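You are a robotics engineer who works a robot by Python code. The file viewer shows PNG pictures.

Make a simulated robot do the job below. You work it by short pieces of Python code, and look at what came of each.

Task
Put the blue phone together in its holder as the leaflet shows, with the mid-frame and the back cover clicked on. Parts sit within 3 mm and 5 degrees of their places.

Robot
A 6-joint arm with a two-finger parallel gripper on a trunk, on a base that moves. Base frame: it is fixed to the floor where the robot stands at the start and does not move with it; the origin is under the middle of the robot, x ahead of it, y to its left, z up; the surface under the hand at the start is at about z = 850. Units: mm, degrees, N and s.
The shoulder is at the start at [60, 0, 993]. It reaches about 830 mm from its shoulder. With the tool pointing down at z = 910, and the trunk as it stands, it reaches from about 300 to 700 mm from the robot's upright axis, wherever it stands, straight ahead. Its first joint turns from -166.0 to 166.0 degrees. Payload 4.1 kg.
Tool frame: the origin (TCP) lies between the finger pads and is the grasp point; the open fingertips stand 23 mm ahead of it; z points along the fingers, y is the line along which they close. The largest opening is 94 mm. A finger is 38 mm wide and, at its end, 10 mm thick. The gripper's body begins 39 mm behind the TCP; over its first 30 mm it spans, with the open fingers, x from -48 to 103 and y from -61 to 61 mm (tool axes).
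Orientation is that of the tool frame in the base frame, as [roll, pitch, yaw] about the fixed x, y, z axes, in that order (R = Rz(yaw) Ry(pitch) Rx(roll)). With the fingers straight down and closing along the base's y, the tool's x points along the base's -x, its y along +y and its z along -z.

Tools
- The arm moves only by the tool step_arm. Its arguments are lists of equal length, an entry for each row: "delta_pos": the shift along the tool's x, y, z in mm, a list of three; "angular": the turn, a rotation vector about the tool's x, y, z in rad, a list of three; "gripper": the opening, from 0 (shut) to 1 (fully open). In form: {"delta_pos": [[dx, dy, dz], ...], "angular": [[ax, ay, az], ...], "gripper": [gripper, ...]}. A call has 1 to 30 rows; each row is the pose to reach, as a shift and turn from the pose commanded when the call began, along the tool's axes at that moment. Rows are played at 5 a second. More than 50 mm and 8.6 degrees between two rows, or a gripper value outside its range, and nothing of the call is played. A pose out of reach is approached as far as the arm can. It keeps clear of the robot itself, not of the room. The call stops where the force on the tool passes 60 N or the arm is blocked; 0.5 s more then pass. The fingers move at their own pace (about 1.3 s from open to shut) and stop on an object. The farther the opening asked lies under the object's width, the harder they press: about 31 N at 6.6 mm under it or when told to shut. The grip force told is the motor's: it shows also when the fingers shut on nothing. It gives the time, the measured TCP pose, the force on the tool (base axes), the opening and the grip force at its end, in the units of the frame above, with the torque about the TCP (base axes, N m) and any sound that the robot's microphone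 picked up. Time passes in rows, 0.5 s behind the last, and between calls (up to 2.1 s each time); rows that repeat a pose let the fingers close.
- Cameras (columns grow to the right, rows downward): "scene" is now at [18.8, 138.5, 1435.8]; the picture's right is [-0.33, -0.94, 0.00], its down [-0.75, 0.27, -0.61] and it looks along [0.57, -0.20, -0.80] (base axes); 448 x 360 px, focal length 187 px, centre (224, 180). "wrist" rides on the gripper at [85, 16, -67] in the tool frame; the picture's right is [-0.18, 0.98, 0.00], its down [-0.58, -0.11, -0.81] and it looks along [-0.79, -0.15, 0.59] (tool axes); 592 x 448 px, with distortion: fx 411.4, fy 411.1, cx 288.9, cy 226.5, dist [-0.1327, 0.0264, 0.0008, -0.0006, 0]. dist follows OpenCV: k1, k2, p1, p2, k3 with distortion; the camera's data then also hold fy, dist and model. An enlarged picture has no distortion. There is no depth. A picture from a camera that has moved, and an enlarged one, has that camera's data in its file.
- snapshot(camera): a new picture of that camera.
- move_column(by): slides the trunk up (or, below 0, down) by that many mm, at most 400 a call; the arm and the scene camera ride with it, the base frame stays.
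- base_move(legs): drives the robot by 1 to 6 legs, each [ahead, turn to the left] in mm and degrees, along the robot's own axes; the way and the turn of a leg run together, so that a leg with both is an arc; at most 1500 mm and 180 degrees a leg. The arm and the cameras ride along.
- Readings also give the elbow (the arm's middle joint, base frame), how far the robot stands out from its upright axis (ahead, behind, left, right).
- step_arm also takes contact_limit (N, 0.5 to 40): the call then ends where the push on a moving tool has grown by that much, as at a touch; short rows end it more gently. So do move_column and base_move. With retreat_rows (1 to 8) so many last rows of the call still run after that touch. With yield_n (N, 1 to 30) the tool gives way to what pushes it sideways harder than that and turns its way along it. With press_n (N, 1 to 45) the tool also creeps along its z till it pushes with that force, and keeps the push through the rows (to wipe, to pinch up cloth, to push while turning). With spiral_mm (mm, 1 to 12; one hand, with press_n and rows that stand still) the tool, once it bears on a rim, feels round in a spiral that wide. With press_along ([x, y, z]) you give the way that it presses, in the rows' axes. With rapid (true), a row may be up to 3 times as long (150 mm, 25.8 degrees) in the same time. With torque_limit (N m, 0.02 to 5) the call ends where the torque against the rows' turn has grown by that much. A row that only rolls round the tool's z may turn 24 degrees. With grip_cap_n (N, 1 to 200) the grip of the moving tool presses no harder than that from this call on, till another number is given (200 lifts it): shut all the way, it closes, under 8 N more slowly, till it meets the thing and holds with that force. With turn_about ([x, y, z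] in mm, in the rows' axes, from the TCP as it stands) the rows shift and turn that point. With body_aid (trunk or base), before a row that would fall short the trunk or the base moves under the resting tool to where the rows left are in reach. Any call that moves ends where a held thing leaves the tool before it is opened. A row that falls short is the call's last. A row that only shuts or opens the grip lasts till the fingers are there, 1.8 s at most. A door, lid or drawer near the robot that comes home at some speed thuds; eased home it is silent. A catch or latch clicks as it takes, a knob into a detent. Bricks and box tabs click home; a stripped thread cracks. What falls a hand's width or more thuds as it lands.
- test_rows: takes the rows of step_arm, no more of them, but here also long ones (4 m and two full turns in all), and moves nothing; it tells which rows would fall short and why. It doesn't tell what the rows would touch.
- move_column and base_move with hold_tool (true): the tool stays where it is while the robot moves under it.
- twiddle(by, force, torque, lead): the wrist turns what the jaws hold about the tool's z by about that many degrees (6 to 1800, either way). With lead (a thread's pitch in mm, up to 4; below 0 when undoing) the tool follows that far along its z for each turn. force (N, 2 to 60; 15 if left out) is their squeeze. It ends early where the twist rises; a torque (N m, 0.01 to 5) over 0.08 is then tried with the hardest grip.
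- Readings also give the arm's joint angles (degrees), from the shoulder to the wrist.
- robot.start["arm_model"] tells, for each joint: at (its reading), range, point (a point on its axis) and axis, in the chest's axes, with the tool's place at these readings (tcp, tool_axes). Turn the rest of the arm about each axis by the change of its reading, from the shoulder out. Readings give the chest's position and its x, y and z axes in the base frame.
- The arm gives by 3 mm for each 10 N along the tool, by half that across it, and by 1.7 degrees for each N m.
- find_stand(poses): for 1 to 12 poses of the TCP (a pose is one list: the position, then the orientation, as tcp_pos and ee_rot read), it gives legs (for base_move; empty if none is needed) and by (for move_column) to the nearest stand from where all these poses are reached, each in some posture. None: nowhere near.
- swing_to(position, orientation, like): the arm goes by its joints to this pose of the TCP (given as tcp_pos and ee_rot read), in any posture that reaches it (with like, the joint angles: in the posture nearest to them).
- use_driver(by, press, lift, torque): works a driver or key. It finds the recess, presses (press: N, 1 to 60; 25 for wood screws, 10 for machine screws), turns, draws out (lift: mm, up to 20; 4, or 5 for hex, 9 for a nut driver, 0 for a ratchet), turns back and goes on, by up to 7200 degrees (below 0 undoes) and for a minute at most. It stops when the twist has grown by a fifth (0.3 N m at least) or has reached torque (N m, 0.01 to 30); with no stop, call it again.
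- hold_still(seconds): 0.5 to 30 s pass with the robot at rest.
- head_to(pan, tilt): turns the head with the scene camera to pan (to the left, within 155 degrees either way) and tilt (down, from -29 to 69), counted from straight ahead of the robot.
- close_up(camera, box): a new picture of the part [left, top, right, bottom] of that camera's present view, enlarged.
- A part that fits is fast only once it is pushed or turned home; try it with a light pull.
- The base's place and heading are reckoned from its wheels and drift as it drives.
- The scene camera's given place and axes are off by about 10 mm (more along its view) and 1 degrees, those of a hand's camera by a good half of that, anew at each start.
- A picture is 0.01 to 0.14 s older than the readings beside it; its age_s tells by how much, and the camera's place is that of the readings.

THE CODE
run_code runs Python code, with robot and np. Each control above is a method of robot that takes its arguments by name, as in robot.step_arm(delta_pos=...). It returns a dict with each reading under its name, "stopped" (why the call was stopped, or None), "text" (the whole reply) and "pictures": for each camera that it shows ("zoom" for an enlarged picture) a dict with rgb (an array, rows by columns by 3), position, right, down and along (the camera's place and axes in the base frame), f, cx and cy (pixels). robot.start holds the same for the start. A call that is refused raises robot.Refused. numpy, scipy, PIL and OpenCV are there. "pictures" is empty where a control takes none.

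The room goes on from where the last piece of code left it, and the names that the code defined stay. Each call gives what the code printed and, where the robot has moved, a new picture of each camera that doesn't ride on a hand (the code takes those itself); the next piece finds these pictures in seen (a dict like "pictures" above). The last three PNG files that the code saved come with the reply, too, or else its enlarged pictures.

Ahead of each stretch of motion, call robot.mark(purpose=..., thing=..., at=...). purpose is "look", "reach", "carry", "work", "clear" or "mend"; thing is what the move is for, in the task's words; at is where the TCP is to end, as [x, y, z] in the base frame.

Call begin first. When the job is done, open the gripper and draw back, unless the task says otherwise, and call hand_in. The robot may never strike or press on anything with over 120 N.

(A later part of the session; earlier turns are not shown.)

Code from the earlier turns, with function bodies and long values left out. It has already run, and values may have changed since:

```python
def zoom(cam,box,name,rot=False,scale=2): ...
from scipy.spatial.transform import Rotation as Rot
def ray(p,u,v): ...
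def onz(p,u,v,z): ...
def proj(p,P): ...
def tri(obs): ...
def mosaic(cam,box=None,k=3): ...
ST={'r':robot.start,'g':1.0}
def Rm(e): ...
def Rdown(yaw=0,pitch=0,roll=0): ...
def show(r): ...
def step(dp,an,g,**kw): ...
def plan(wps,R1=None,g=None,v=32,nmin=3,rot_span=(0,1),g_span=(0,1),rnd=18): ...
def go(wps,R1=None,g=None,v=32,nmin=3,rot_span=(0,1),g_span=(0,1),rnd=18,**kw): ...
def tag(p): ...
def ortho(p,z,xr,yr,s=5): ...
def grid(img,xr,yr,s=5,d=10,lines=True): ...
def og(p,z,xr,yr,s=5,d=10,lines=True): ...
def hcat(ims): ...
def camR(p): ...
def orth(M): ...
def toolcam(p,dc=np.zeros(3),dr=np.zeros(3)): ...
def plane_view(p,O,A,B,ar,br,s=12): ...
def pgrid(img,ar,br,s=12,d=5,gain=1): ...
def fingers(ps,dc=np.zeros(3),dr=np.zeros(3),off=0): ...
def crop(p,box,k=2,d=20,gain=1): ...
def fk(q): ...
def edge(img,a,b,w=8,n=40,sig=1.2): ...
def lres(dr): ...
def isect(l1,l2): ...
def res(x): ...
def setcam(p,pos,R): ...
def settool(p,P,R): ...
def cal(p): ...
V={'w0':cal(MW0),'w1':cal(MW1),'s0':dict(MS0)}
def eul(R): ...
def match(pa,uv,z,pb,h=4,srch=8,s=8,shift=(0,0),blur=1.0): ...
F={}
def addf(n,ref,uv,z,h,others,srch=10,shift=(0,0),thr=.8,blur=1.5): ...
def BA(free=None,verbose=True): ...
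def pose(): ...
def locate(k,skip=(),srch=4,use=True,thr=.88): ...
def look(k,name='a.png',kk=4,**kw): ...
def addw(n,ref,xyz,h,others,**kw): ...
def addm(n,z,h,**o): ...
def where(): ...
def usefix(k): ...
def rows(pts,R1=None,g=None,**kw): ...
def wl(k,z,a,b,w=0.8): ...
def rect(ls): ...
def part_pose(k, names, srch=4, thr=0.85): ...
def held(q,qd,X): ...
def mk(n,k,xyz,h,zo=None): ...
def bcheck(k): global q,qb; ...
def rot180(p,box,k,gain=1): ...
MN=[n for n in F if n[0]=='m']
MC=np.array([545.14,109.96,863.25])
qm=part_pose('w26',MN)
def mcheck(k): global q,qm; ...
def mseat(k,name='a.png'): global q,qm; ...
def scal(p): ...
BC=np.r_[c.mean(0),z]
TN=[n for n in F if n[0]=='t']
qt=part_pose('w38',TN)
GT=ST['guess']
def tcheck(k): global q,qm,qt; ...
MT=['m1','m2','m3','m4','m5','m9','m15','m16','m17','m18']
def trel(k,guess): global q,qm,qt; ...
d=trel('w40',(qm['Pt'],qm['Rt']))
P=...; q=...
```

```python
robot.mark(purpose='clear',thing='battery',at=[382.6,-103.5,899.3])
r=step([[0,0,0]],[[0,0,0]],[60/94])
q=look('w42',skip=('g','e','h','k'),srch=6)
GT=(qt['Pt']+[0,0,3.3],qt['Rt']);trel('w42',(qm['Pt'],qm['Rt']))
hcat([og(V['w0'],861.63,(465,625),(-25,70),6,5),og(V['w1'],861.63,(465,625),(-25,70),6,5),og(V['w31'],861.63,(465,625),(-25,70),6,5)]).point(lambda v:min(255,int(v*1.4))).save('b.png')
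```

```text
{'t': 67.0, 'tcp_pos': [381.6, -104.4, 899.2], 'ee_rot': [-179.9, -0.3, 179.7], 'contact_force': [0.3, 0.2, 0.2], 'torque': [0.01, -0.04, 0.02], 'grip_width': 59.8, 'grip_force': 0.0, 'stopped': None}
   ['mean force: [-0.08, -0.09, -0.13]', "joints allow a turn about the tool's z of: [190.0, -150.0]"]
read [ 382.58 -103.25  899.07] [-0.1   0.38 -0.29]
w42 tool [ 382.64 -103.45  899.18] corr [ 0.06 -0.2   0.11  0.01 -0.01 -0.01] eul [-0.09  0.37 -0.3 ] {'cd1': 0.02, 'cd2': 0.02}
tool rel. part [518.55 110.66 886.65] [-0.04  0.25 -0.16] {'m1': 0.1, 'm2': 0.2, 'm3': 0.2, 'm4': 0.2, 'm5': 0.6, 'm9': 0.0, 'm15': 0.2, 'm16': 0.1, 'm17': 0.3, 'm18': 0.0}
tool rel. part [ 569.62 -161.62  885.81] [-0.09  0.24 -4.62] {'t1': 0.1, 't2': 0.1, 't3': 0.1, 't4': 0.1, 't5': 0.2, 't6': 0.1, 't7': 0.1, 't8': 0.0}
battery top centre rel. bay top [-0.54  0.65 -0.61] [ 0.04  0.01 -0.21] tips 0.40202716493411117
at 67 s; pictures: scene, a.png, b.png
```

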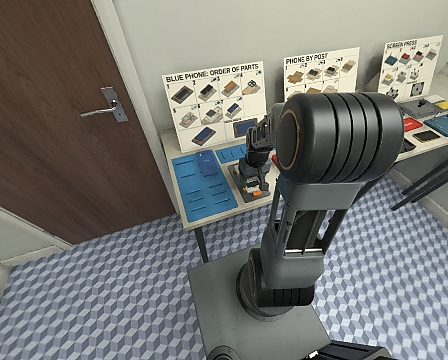

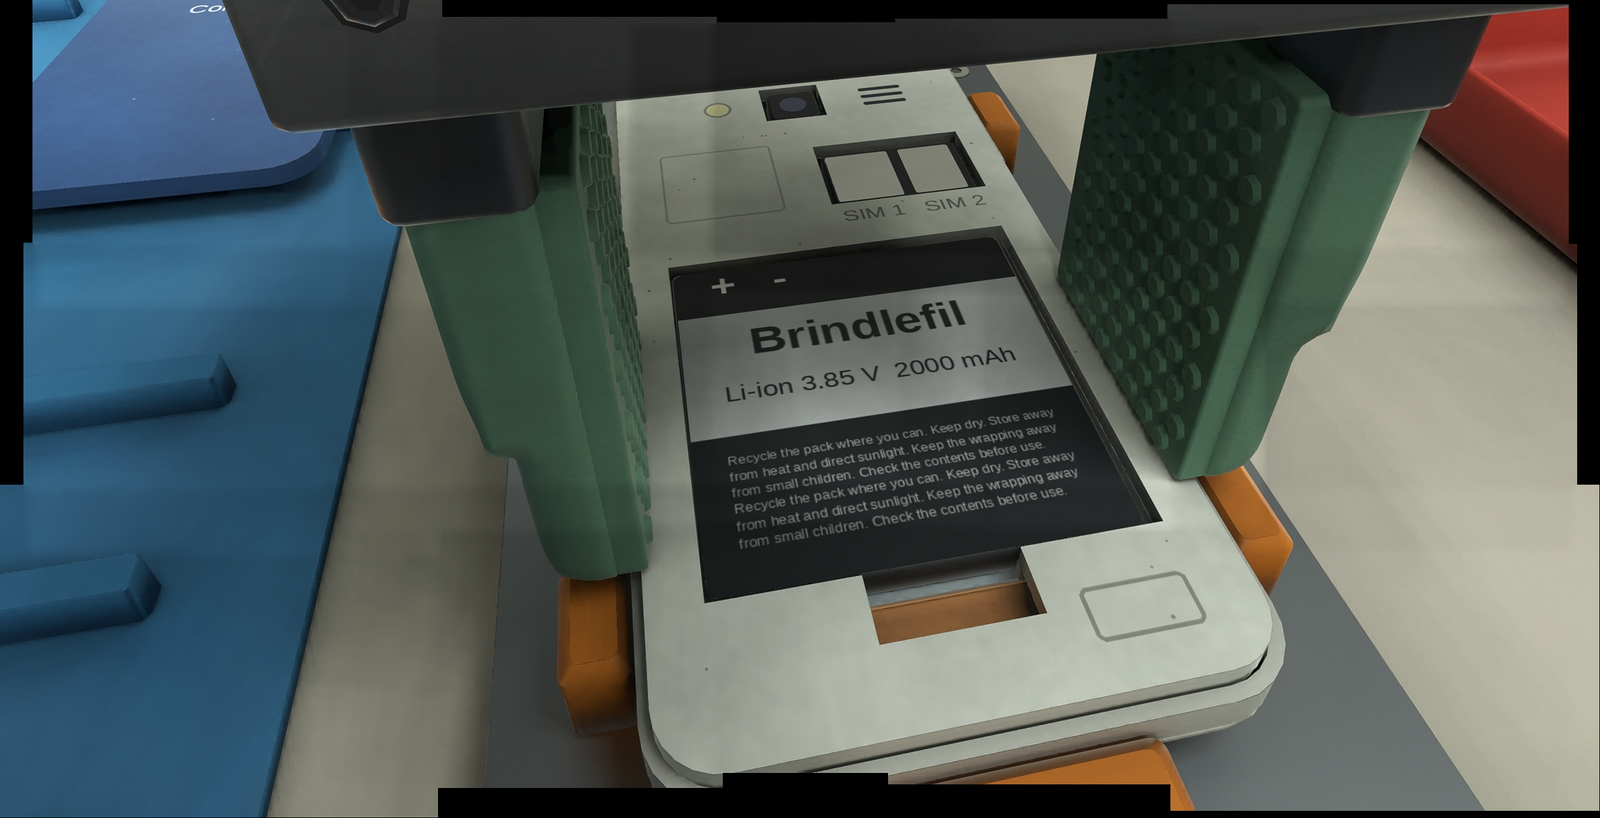

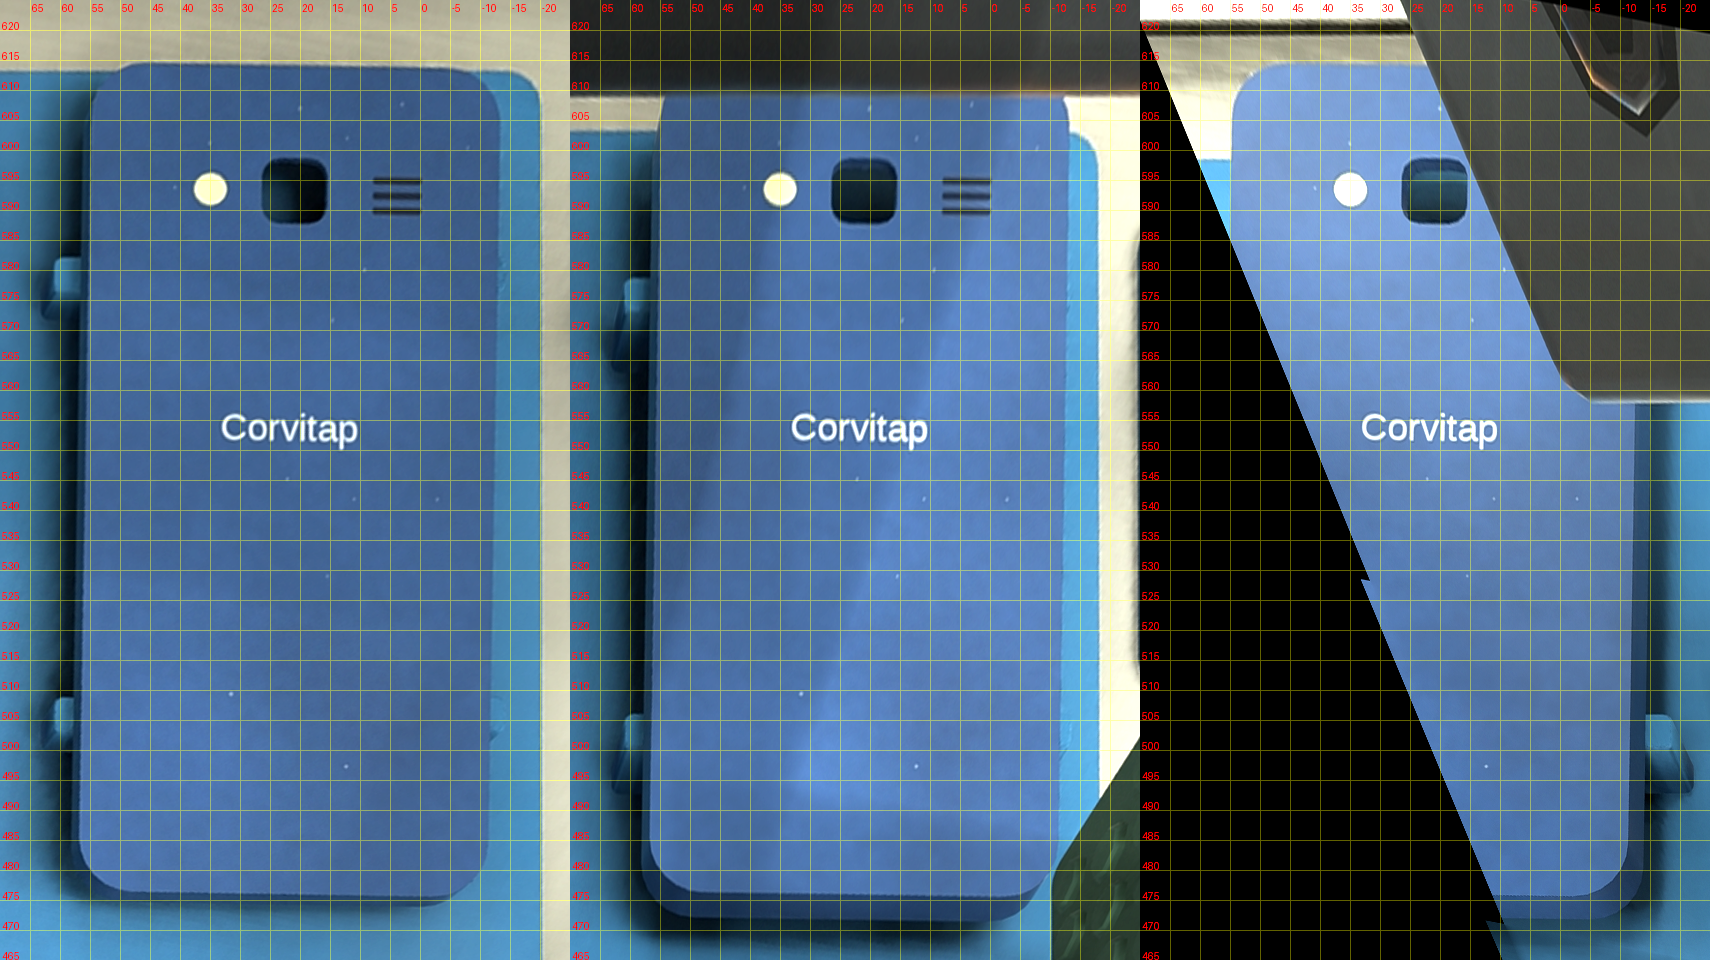

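```python
HC=np.array([409.3,-104.4,875.5]);Rz=lambda a:Rot.from_euler('z',a,degrees=True).as_matrix()
MA=MN+['m15','m17','m18']
for k,names in(('w29',MA),('w33',MA),('w42',MT),('w39',MT)):
    q=V[k];ST['guess']=(q['Pt']-HC+MC,q['Rt']);m=part_pose(k,names)
    h=dict(q);settool(h,HC+Rz(-.07)@(m['Pt']-MC),Rz(-.07)@m['Rt']);V['h'+k[1:]]=h;print(k,h['Pt']-q['Pt'],eul(h['Rt'])-eul(q['Rt']))
q=V['w30'];ST['guess']=(q['Pt']-HC+MC,q['Rt']);m=part_pose('w30',MA);h=dict(q);settool(h,HC+Rz(-.07)@(m['Pt']-MC),Rz(-.07)@m['Rt']);V['h30']=h
hcat([og(V[k],870.3,(345,490),(-155,-55),6,5) for k in('h30','h33','h42')]).save('c.png')
z=861.63
c=rect([wl('w1',z,(490,56.7),(595,54.9),.5),wl('w31',z,(490,-11.5),(555,-12.6),.6),wl('w0',z,(614.5,44),(613.7,-2)),wl('w1',z,(476.3,46),(475.5,0),.7)])
CC=np.r_[c.mean(0),z]
usefix('w42');P,R=pose()
Tc=np.array([535,CC[1]+.17,881.6])
robot.mark(purpose='reach',thing='back cover',at=[float(x) for x in Tc])
r=go([[P[0],P[1],918],[Tc[0],Tc[1],914],Tc+[0,0,5]],Rdown(-1),g=78/94,g_span=(.05,1),rnd=18,rot_span=(.1,.85))
q=look('w43',skip=('g','e','h','k'))
og(q,z,(465,625),(-25,70),8,5).point(lambda v:min(255,int(v*1.4))).save('b.png')
```

```text
tool rel. part [545.8  108.4  888.17] [-0.03 -0.    0.43] {'m1': 0.1, 'm2': 0.2, 'm3': 0.1, 'm11': 0.4, 'm12': 0.8, 'm13': 0.4, 'm14': 0.3}
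w29 [ 0.34 -0.25 -1.06] [-0.01  0.04  0.07]
tool rel. part [517.86 110.42 888.27] [0.08 0.05 0.36] {'m1': 0.2, 'm2': 0.2, 'm3': 0.2, 'm4': 0.2, 'm6': 0.1, 'm7': 0.2, 'm9': 0.1, 'm11': 0.1, 'm12': 0.1, 'm13': 0.1, 'm14': 0.2, 'm15': 0.1, 'm17': 0.3, 'm18': 0.1}
w33 [ 0.01  0.01 -0.07] [ 0.02 -0.04 -0.02]
tool rel. part [518.56 110.65 886.63] [-0.03  0.24 -0.16] {'m1': 0.1, 'm2': 0.2, 'm3': 0.2, 'm4': 0.2, 'm5': 0.6, 'm9': 0.1, 'm15': 0.1, 'm16': 0.0, 'm17': 0.4, 'm18': 0.2}
w42 [ 0.08 -0.23 -0.3 ] [ 0.06 -0.13  0.07]
tool rel. part [521.33 110.44 891.65] [-0.01  0.1  -0.18] {'m1': 0.1, 'm2': 0.1, 'm15': 0.0, 'm18': 0.0}
w39 [ 0.87  0.39 -1.06] [ 0.08 -0.22  0.02]
tool rel. part [545.94 109.96 886.44] [-0.04 -0.28  0.36] {'m1': 0.3, 'm2': 0.3, 'm3': 0.1, 'm11': 0.4, 'm12': 0.7, 'm13': 0.3, 'm14': 0.3}
  line [490.    56.73] [595.    55.13] ang -0.88 n 38
  line [490.   -11.37] [555.   -12.38] ang -0.89 n 40
  line [614.62  44.  ] [613.85  -2.  ] ang -0.96 n 39
  line [476.37  46.  ] [475.67  -0.  ] ang -0.88 n 36
centre [545.13  21.83] width 68.13001180571214 68.0942042723757 len 138.2772906272409 138.17496223623706
{'t': 69.5, 'tcp_pos': [534.9, 22.6, 888.7], 'ee_rot': [179.9, 0.1, 179.3], 'contact_force': [0.4, 0.4, -0.3], 'torque': [0.01, 0.01, 0.01], 'grip_width': 78.0, 'grip_force': 0.0, 'stopped': None}
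   ["joints allow a turn about the tool's z of: [170.0, -170.0]"]
read [534.61  22.42 887.12] [ 0.11 -0.1  -0.74]
w43 tool [534.88  22.75 887.03] corr [ 0.28  0.33 -0.1   0.    0.01 -0.01] eul [ 0.11 -0.1  -0.75] {'cfl': 0.02, 'ctx': 0.02, 'cd1': 0.02, 'cd2': 0.01}
at 70 s; pictures: scene, c.png, a.png, b.png
```

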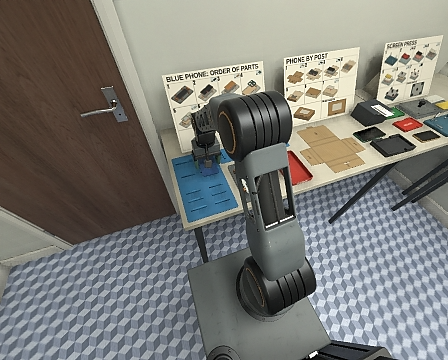

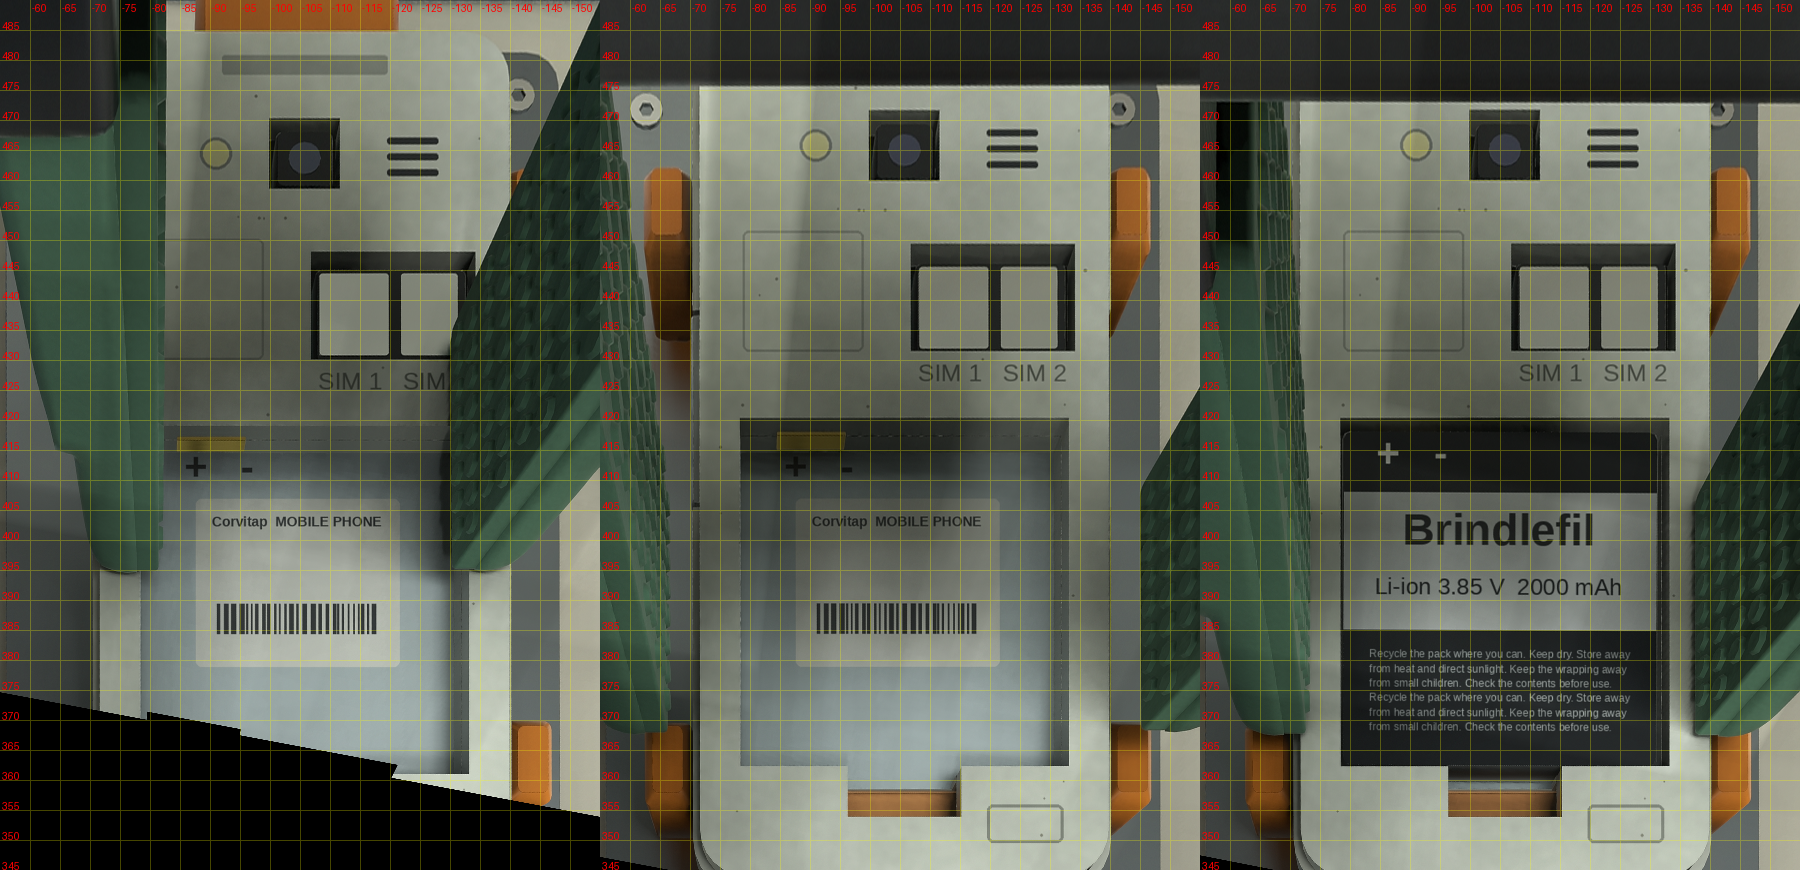

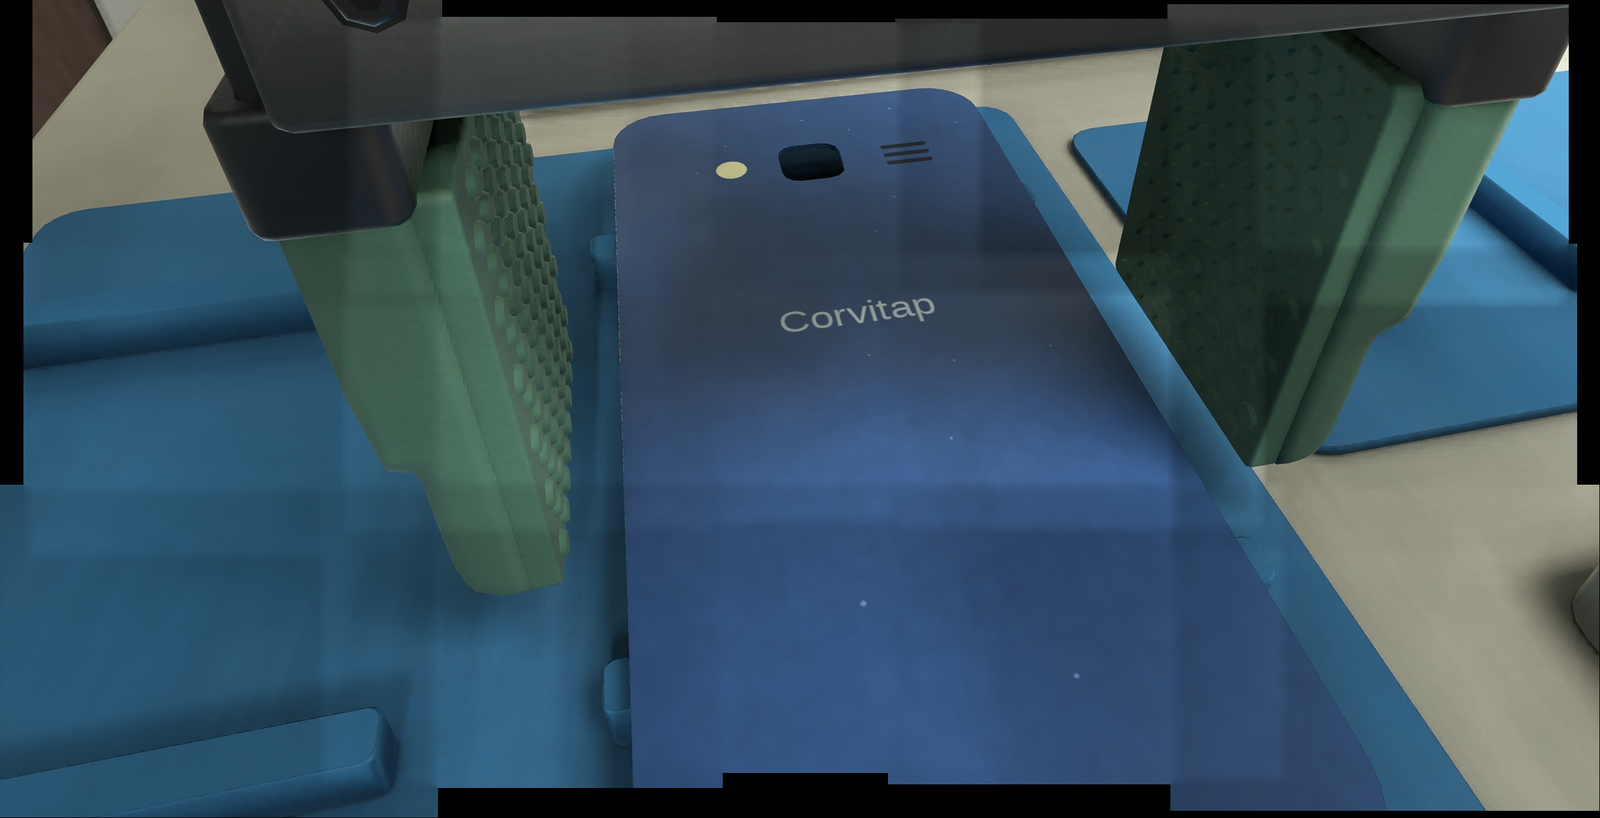

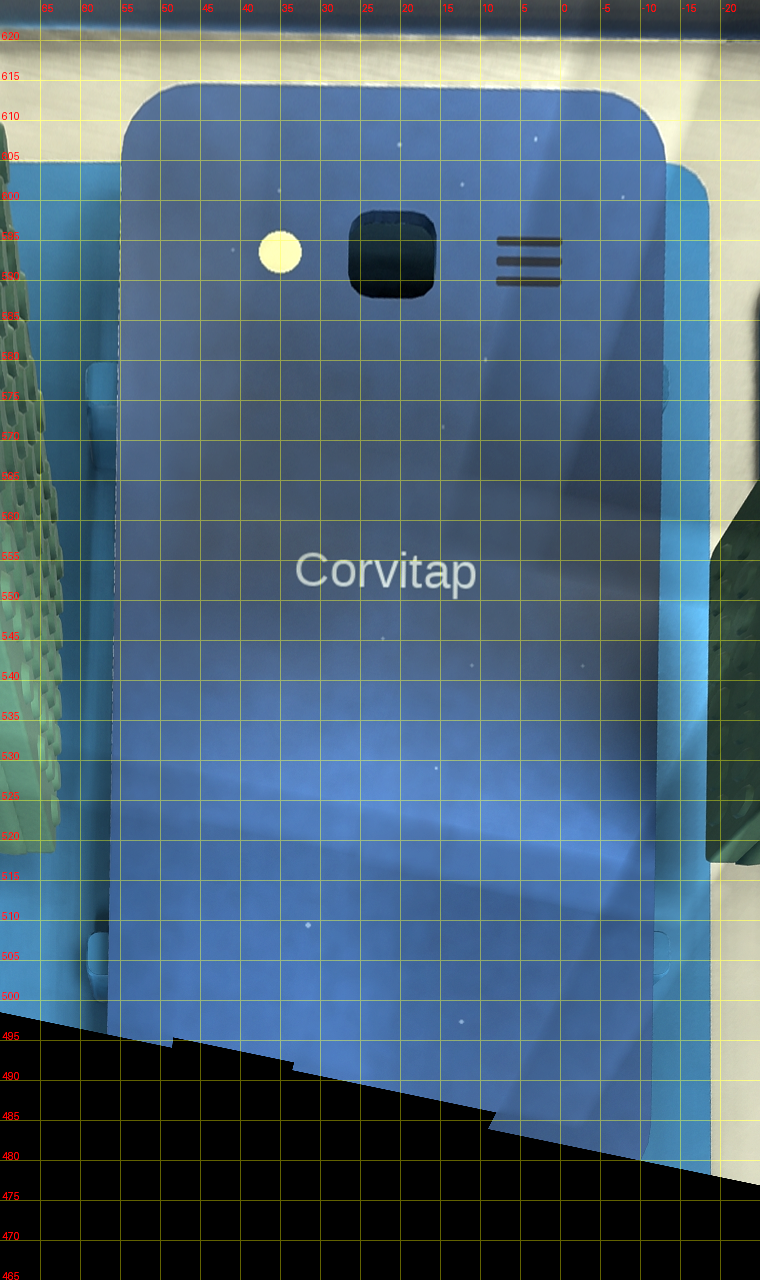

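```python
z=861.63
for n in list(F):
    if n[0] in 'cgehk':F.pop(n)
for n,xy,h in [('c1',(593.5,35),3.5),('c2',(592.4,4),4.6),('c3',(553.5,30),3.3),('c4',(553,13),3.3),('c5',(509.4,31.5),.9),('c6',(497.3,12.3),.9),('c7',(529,15.5),.7),('c8',(607.6,3.1),.8),('c9',(541.8,-2.8),.7)]:
    mk(n,'w43',(*xy,z),h)
CNs=[n for n in F if n[0]=='c']
P,R=pose()
r=rows([P+[0,-.3,-1.6],P+[0,-.5,-4.1],P+[0,-.5,-5.3]],g=74/94)
q=look('w44')
hcat([og(V[k],857.6,(335,445),(-25,45),7,5) for k in('h30','h33')]+[og(V[k],852,(385,495),(-215,-155),7,5) for k in('h30',)]).save('b.png')
```

```text
{'t': 70.5, 'tcp_pos': [534.4, 19.2, 881.9], 'ee_rot': [179.9, 0.1, 179.3], 'contact_force': [0.4, 0.1, -0.2], 'torque': [0.02, 0.02, 0.0], 'grip_width': 74.1, 'grip_force': 0.1, 'stopped': None}
   ["joints allow a turn about the tool's z of: [170.0, -170.0]"]
read [534.7   21.19 881.63] [ 0.11 -0.17 -0.7 ]
w44 tool [534.17  20.79 881.03] corr [-0.53 -0.39 -0.6  -0.    0.01 -0.03] eul [ 0.11 -0.16 -0.73] {'c1': 0.0, 'c2': 0.01, 'c3': 0.01, 'c4': 0.01, 'c5': 0.02, 'c6': 0.0, 'c7': 0.01, 'c8': 0.01, 'c9': 0.02}
at 71 s; pictures: scene, a.png, b.png
```

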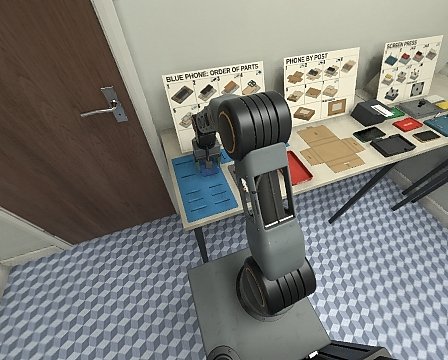

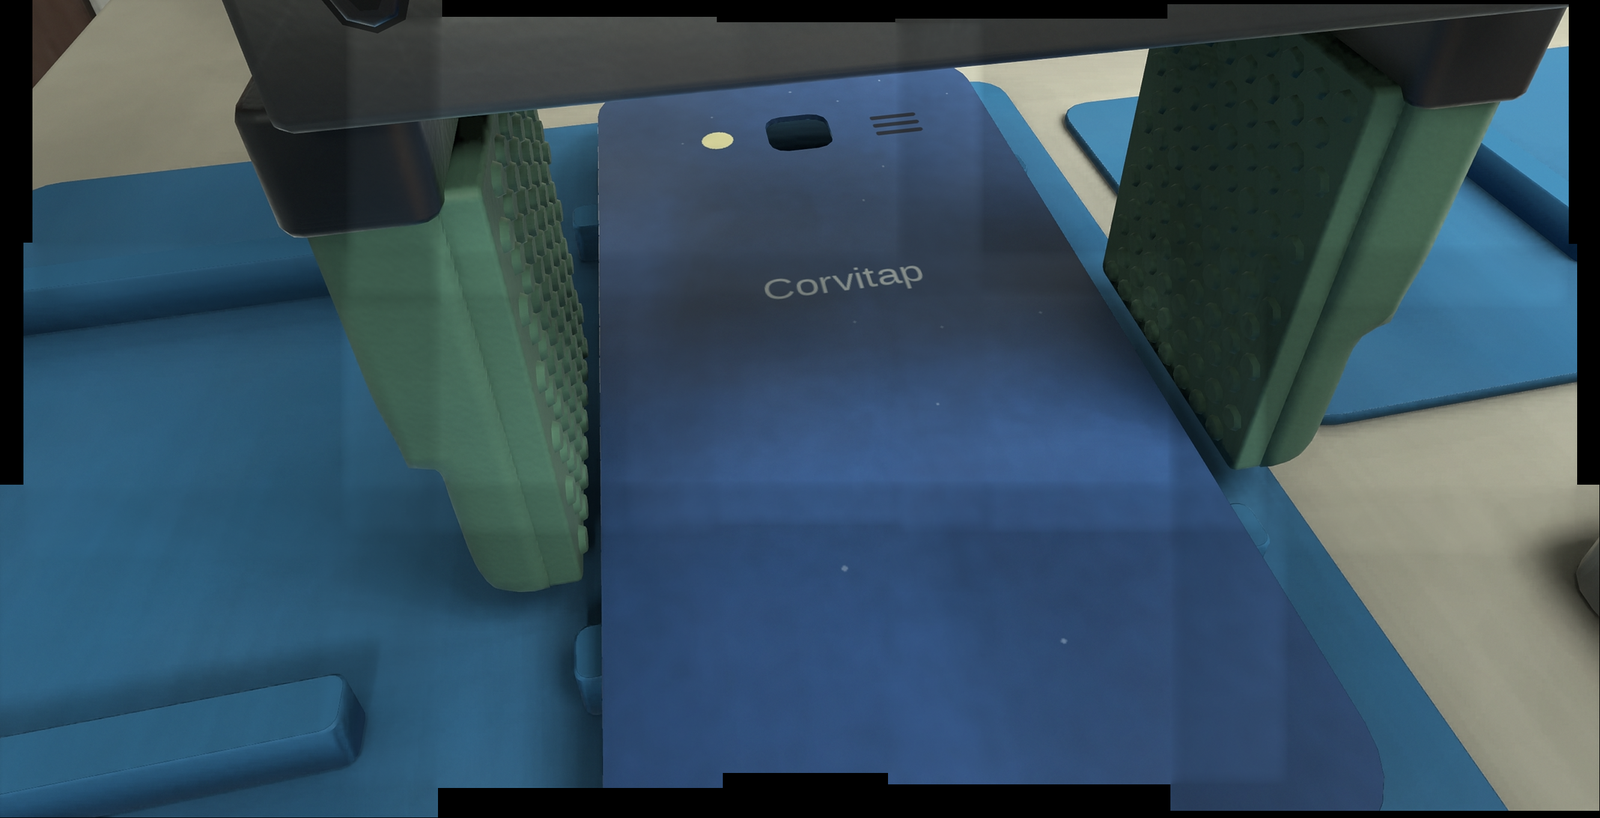

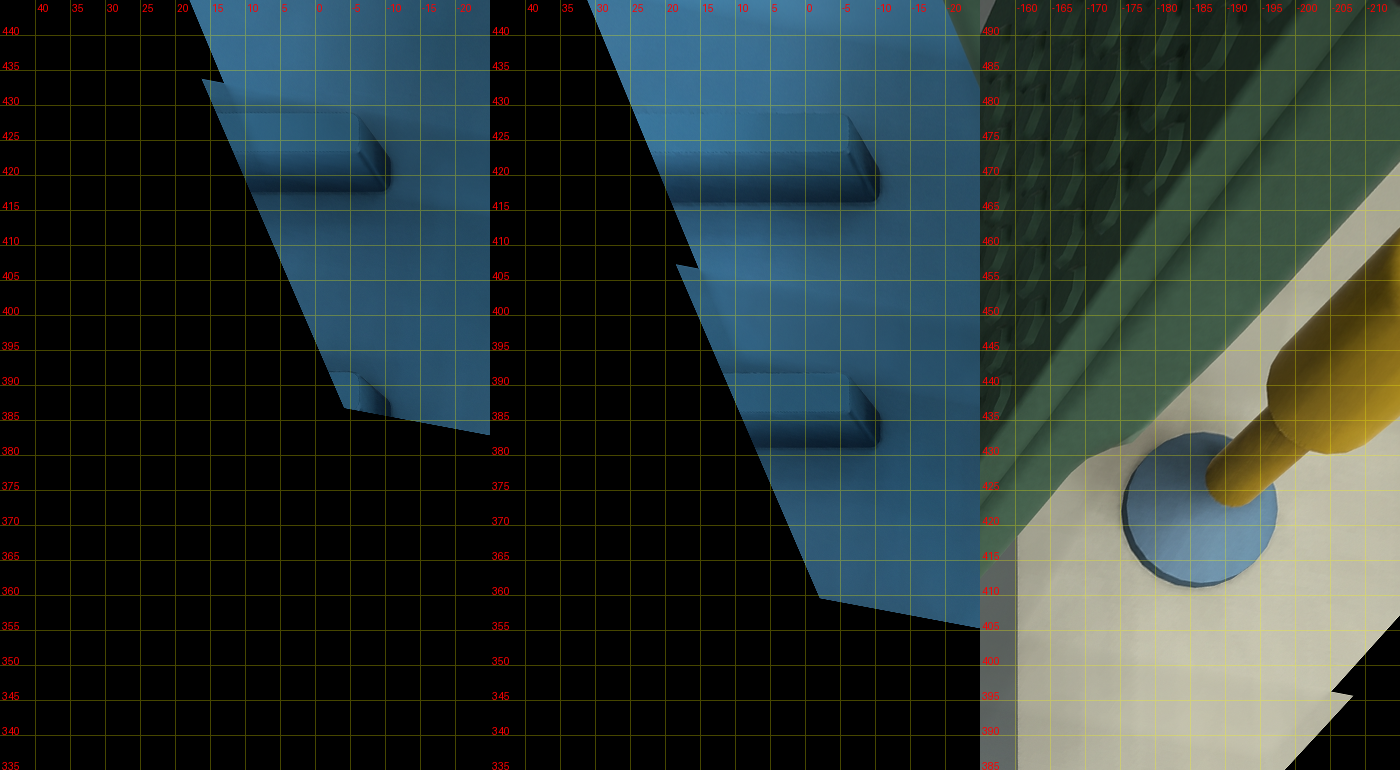

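```python
P,R=pose()
r=rows([P+[0,.6,.45]]*3,g=60/94,grip_cap_n=24)
assert 65<r['grip_width']<69
q=look('w45',skip=('c',),use=False,name='c0.png')
ST['guess']=(V['w44']['Pt'],V['w44']['Rt']);qc=part_pose('w45',CNs);GC=ST['guess'];cc=(CC-qc['Pt'])@qc['Rt'];print(cc)
assert abs(cc[0]+11)<1.6 and abs(cc[2]-19.8)<1.3
for n in CNs:F[n]['gone']=True
mk('k1','h33',(424.5,-6,857.6),2.6);mk('k2','h33',(388,-6,857.6),2.8)
mk('k3','h33',(461,-145.5,870.3),1.6);mk('k4','h30',(368.6,-145.5,870.3),1.6);mk('k5','h33',(357.3,-145.7,870.3),1.7)
mk('k6','h33',(461.2,-67.8,870.3),1.3);mk('k7','h39',(368.5,-63.3,870.3),1.7)
Rt=Rz(0.89)@qc['Rt']
Tc=np.array([409.3,-104.4,876.8])-Rt@cc;print(Tc,eul(Rt))
ST['fix']=(ST['r'],np.array([qc['Pt'][0],21.9,qc['Pt'][2]]),V['w44']['Rt'])
robot.mark(purpose='carry',thing='back cover',at=[float(x) for x in Tc])
r=go([[qc['Pt'][0],21.9,918],[Tc[0],Tc[1],920],Tc+[0,0,6]],Rt,rnd=16,rot_span=(.1,.85))
def ccheck(k):
    global q,qc
    q=look(k,thr=.85);ST['guess']=GC;qc=part_pose(k,CNs)
    print('cover',held(q,qc,CC),eul(q['Rt']@qc['Rt'].T@Rdown(-.89)))
    hcat([og(V['h33'],870.3,(335,490),(-155,-55),7,5),og(q,870.3,(335,490),(-155,-55),7,5)]).save('b.png')
ccheck('w46')
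```

```text
{'t': 71.7, 'tcp_pos': [535.0, 21.4, 885.1], 'ee_rot': [179.9, 0.1, 179.3], 'contact_force': [-0.7, 0.5, 0.1], 'torque': [-0.04, 0.02, -0.01], 'grip_width': 67.2, 'grip_force': 20.9, 'stopped': None}
   ['mean force: [0.06, 0.0, -0.03]', "joints allow a turn about the tool's z of: [170.0, -170.0]"]
read [534.78  22.1  881.17] [ 0.17 -0.08 -0.74]
no features
tool rel. part [534.13  21.94 881.5 ] [ 0.01 -0.1  -0.94] {'c1': 0.1, 'c2': 1.0, 'c3': 0.2, 'c4': 0.2, 'c5': 0.2, 'c6': 0.1, 'c7': 0.2, 'c8': 0.2, 'c9': 0.1}
[-10.96   0.07  19.89]
[ 398.3  -104.46  896.67] [ 0.01 -0.1  -0.05]
{'t': 74.2, 'tcp_pos': [397.7, -105.8, 904.8], 'ee_rot': [179.8, 0.2, 179.7], 'contact_force': [0.6, 0.0, -0.1], 'torque': [-0.03, -0.01, -0.01], 'grip_width': 67.2, 'grip_force': 20.8, 'stopped': None}
   ["joints allow a turn about the tool's z of: [190.0, -150.0]"]
read [ 398.25 -103.73  902.91] [ 0.27 -0.26 -0.17]
w46 tool [ 398.86 -104.85  903.86] corr [ 0.6  -1.12  0.96  0.    0.04  0.06] eul [ 0.28 -0.22 -0.11] {'k1': 0.06, 'k2': 0.07, 'k7': 0.1}
tool rel. part [534.14  21.93 881.46] [ 0.02 -0.12 -0.93] {'c1': 0.1, 'c2': 0.1, 'c3': 0.1, 'c4': 0.2, 'c5': 0.1, 'c6': 0.1, 'c7': 0.5, 'c8': 0.0, 'c9': 0.1}
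cover [ 409.87 -104.7   884.05] [ 0.26 -0.1  -0.08]
at 74 s; pictures: scene, c0.png, a.png, b.png
```

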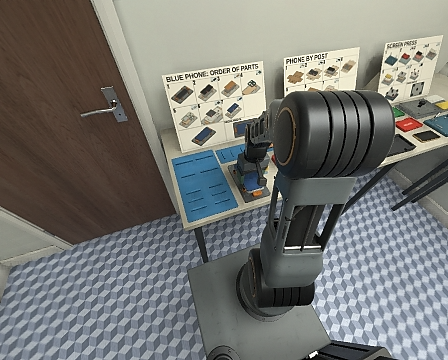

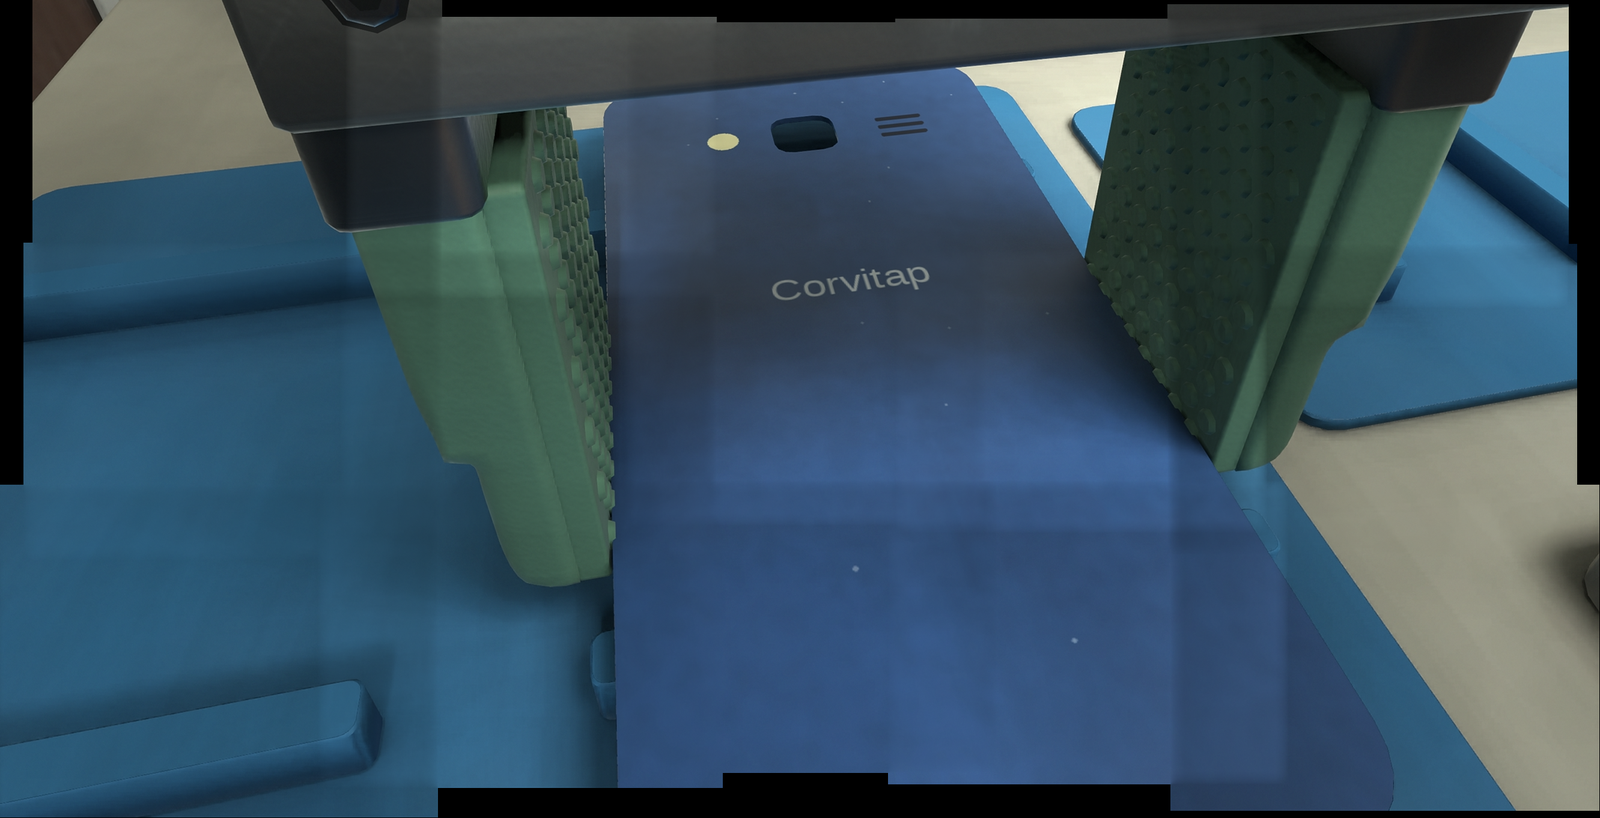

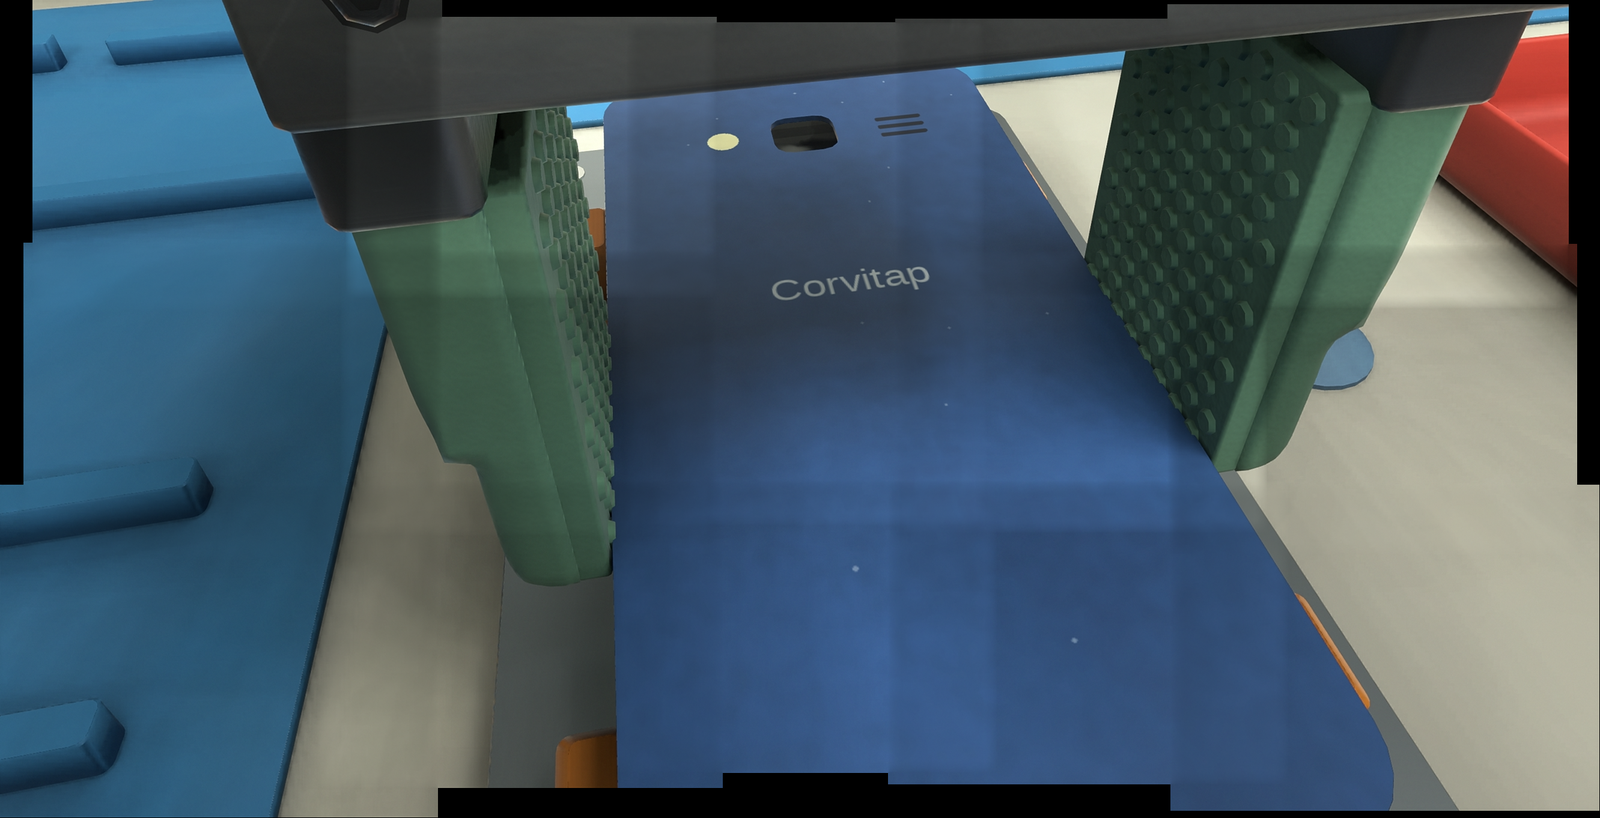

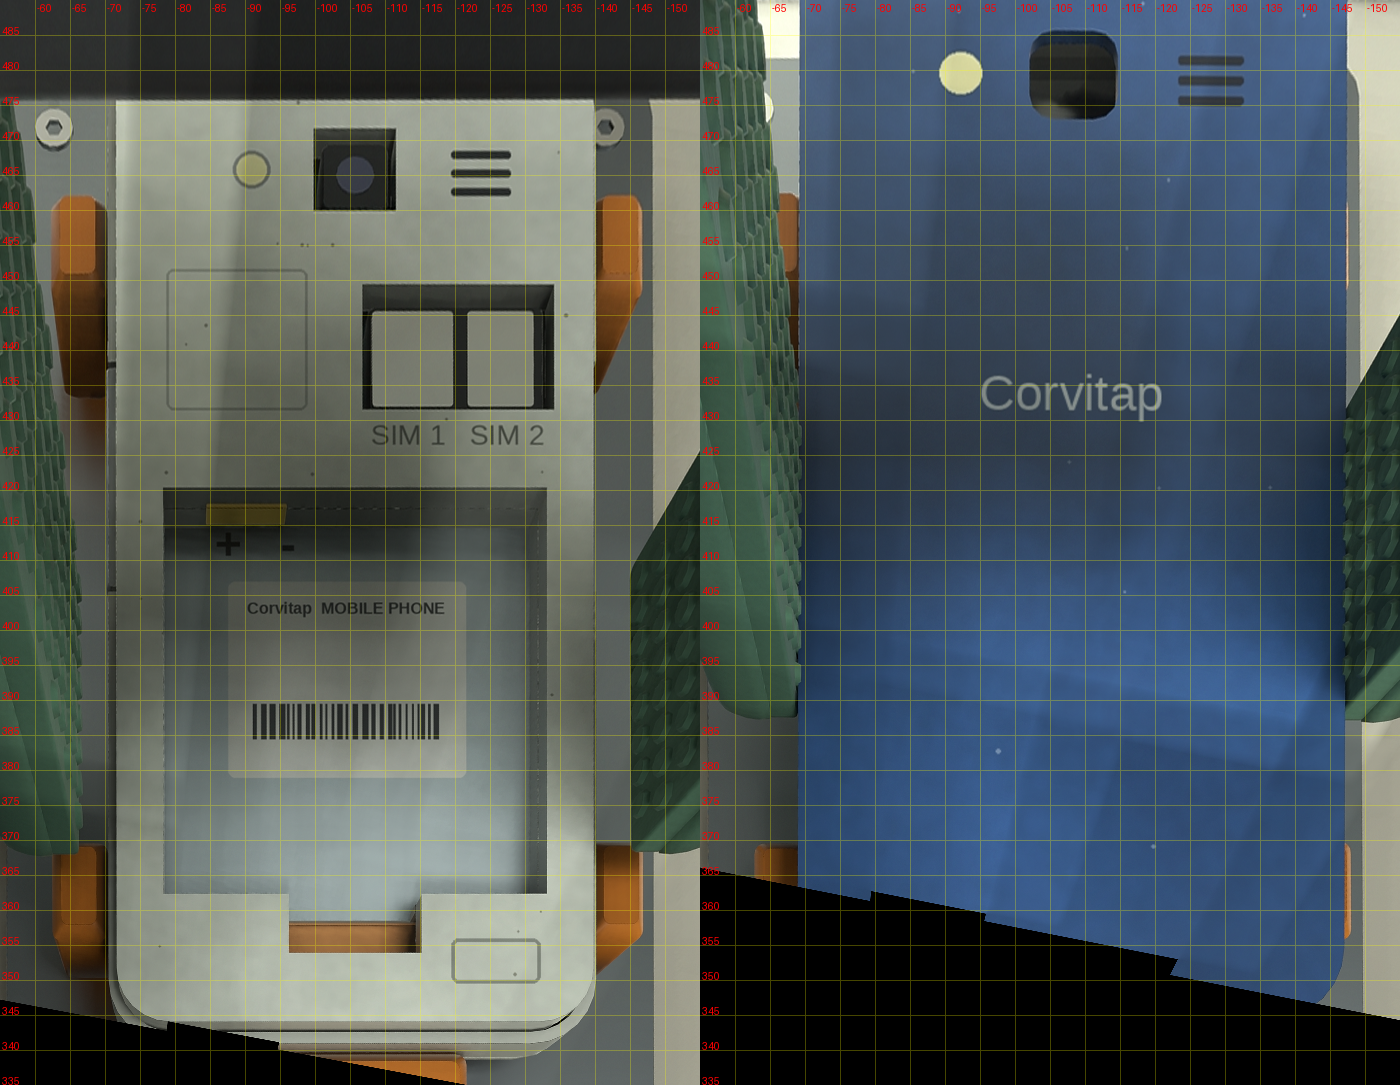

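```python
import io,contextlib
def qwl(*a,**k):
    with contextlib.redirect_stdout(io.StringIO()): return wl(*a,**k)
LD={'plR':(857.9,(360,-156.5),(385,-156.5),1.5),'plRf':(857.9,(460,-156.5),(485,-156.5),.8),'plL':(857.9,(378,-52.8),(392,-52.8),1.2),'plF':(857.9,(500,-64),(500,-66.5),1.5),
    'sR':(869,(358.5,-147.5),(367.5,-147.5),.7),'sRf':(869,(451.5,-147.3),(460,-147.3),.7),'sL':(869,(366,-62.3),(368,-62.3),.8),'sLF':(870.3,(369.3,-64.5),(369.3,-68),.8),'sfF':(870.3,(462.1,-66.6),(462.1,-67.7),.9)}
for k in('h29','h30','h33','h42','h39','w46'):
    o={}
    for n,(z,a,b,w) in LD.items():
        A,B=qwl(k,z,a,b,w+(.6 if k=='w46' else 0));ax=0 if a[0]==b[0] else 1;o[n]=round(float((A[ax]+B[ax])/2),2)
    print(k,o)
hcat([og(V[k],869,(350,395),(-160,-135),14,5) for k in('h30','h33','w46')]+[og(V[k],869,(350,395),(-75,-50),14,5) for k in('h39','w46')]).save('b.png')
```

```text
h29 {'plR': -155.96, 'plRf': -156.58, 'plL': -52.66, 'plF': 498.8, 'sR': -147.19, 'sRf': -147.13, 'sL': -61.5, 'sLF': 370.1, 'sfF': 461.84}
h30 {'plR': -156.46, 'plRf': -156.39, 'plL': -52.87, 'plF': 500.0, 'sR': -147.7, 'sRf': -147.31, 'sL': -61.5, 'sLF': 370.1, 'sfF': 462.05}
h33 {'plR': -156.4, 'plRf': -156.25, 'plL': -52.89, 'plF': 498.63, 'sR': -147.62, 'sRf': -147.5, 'sL': -62.12, 'sLF': 369.11, 'sfF': 462.05}
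h42 {'plR': -156.37, 'plRf': -156.22, 'plL': -53.0, 'plF': 499.87, 'sR': -147.63, 'sRf': -147.5, 'sL': -62.19, 'sLF': 369.04, 'sfF': 462.82}
h39 {'plR': -156.32, 'plRf': -156.2, 'plL': -52.99, 'plF': 499.54, 'sR': -147.54, 'sRf': -147.44, 'sL': -62.31, 'sLF': 368.97, 'sfF': 462.5}
w46 {'plR': -157.5, 'plRf': -157.06, 'plL': -53.01, 'plF': 501.2, 'sR': -147.79, 'sRf': -148.07, 'sL': -62.47, 'sLF': 368.84, 'sfF': 462.47}
at 74 s; pictures: b.png
```

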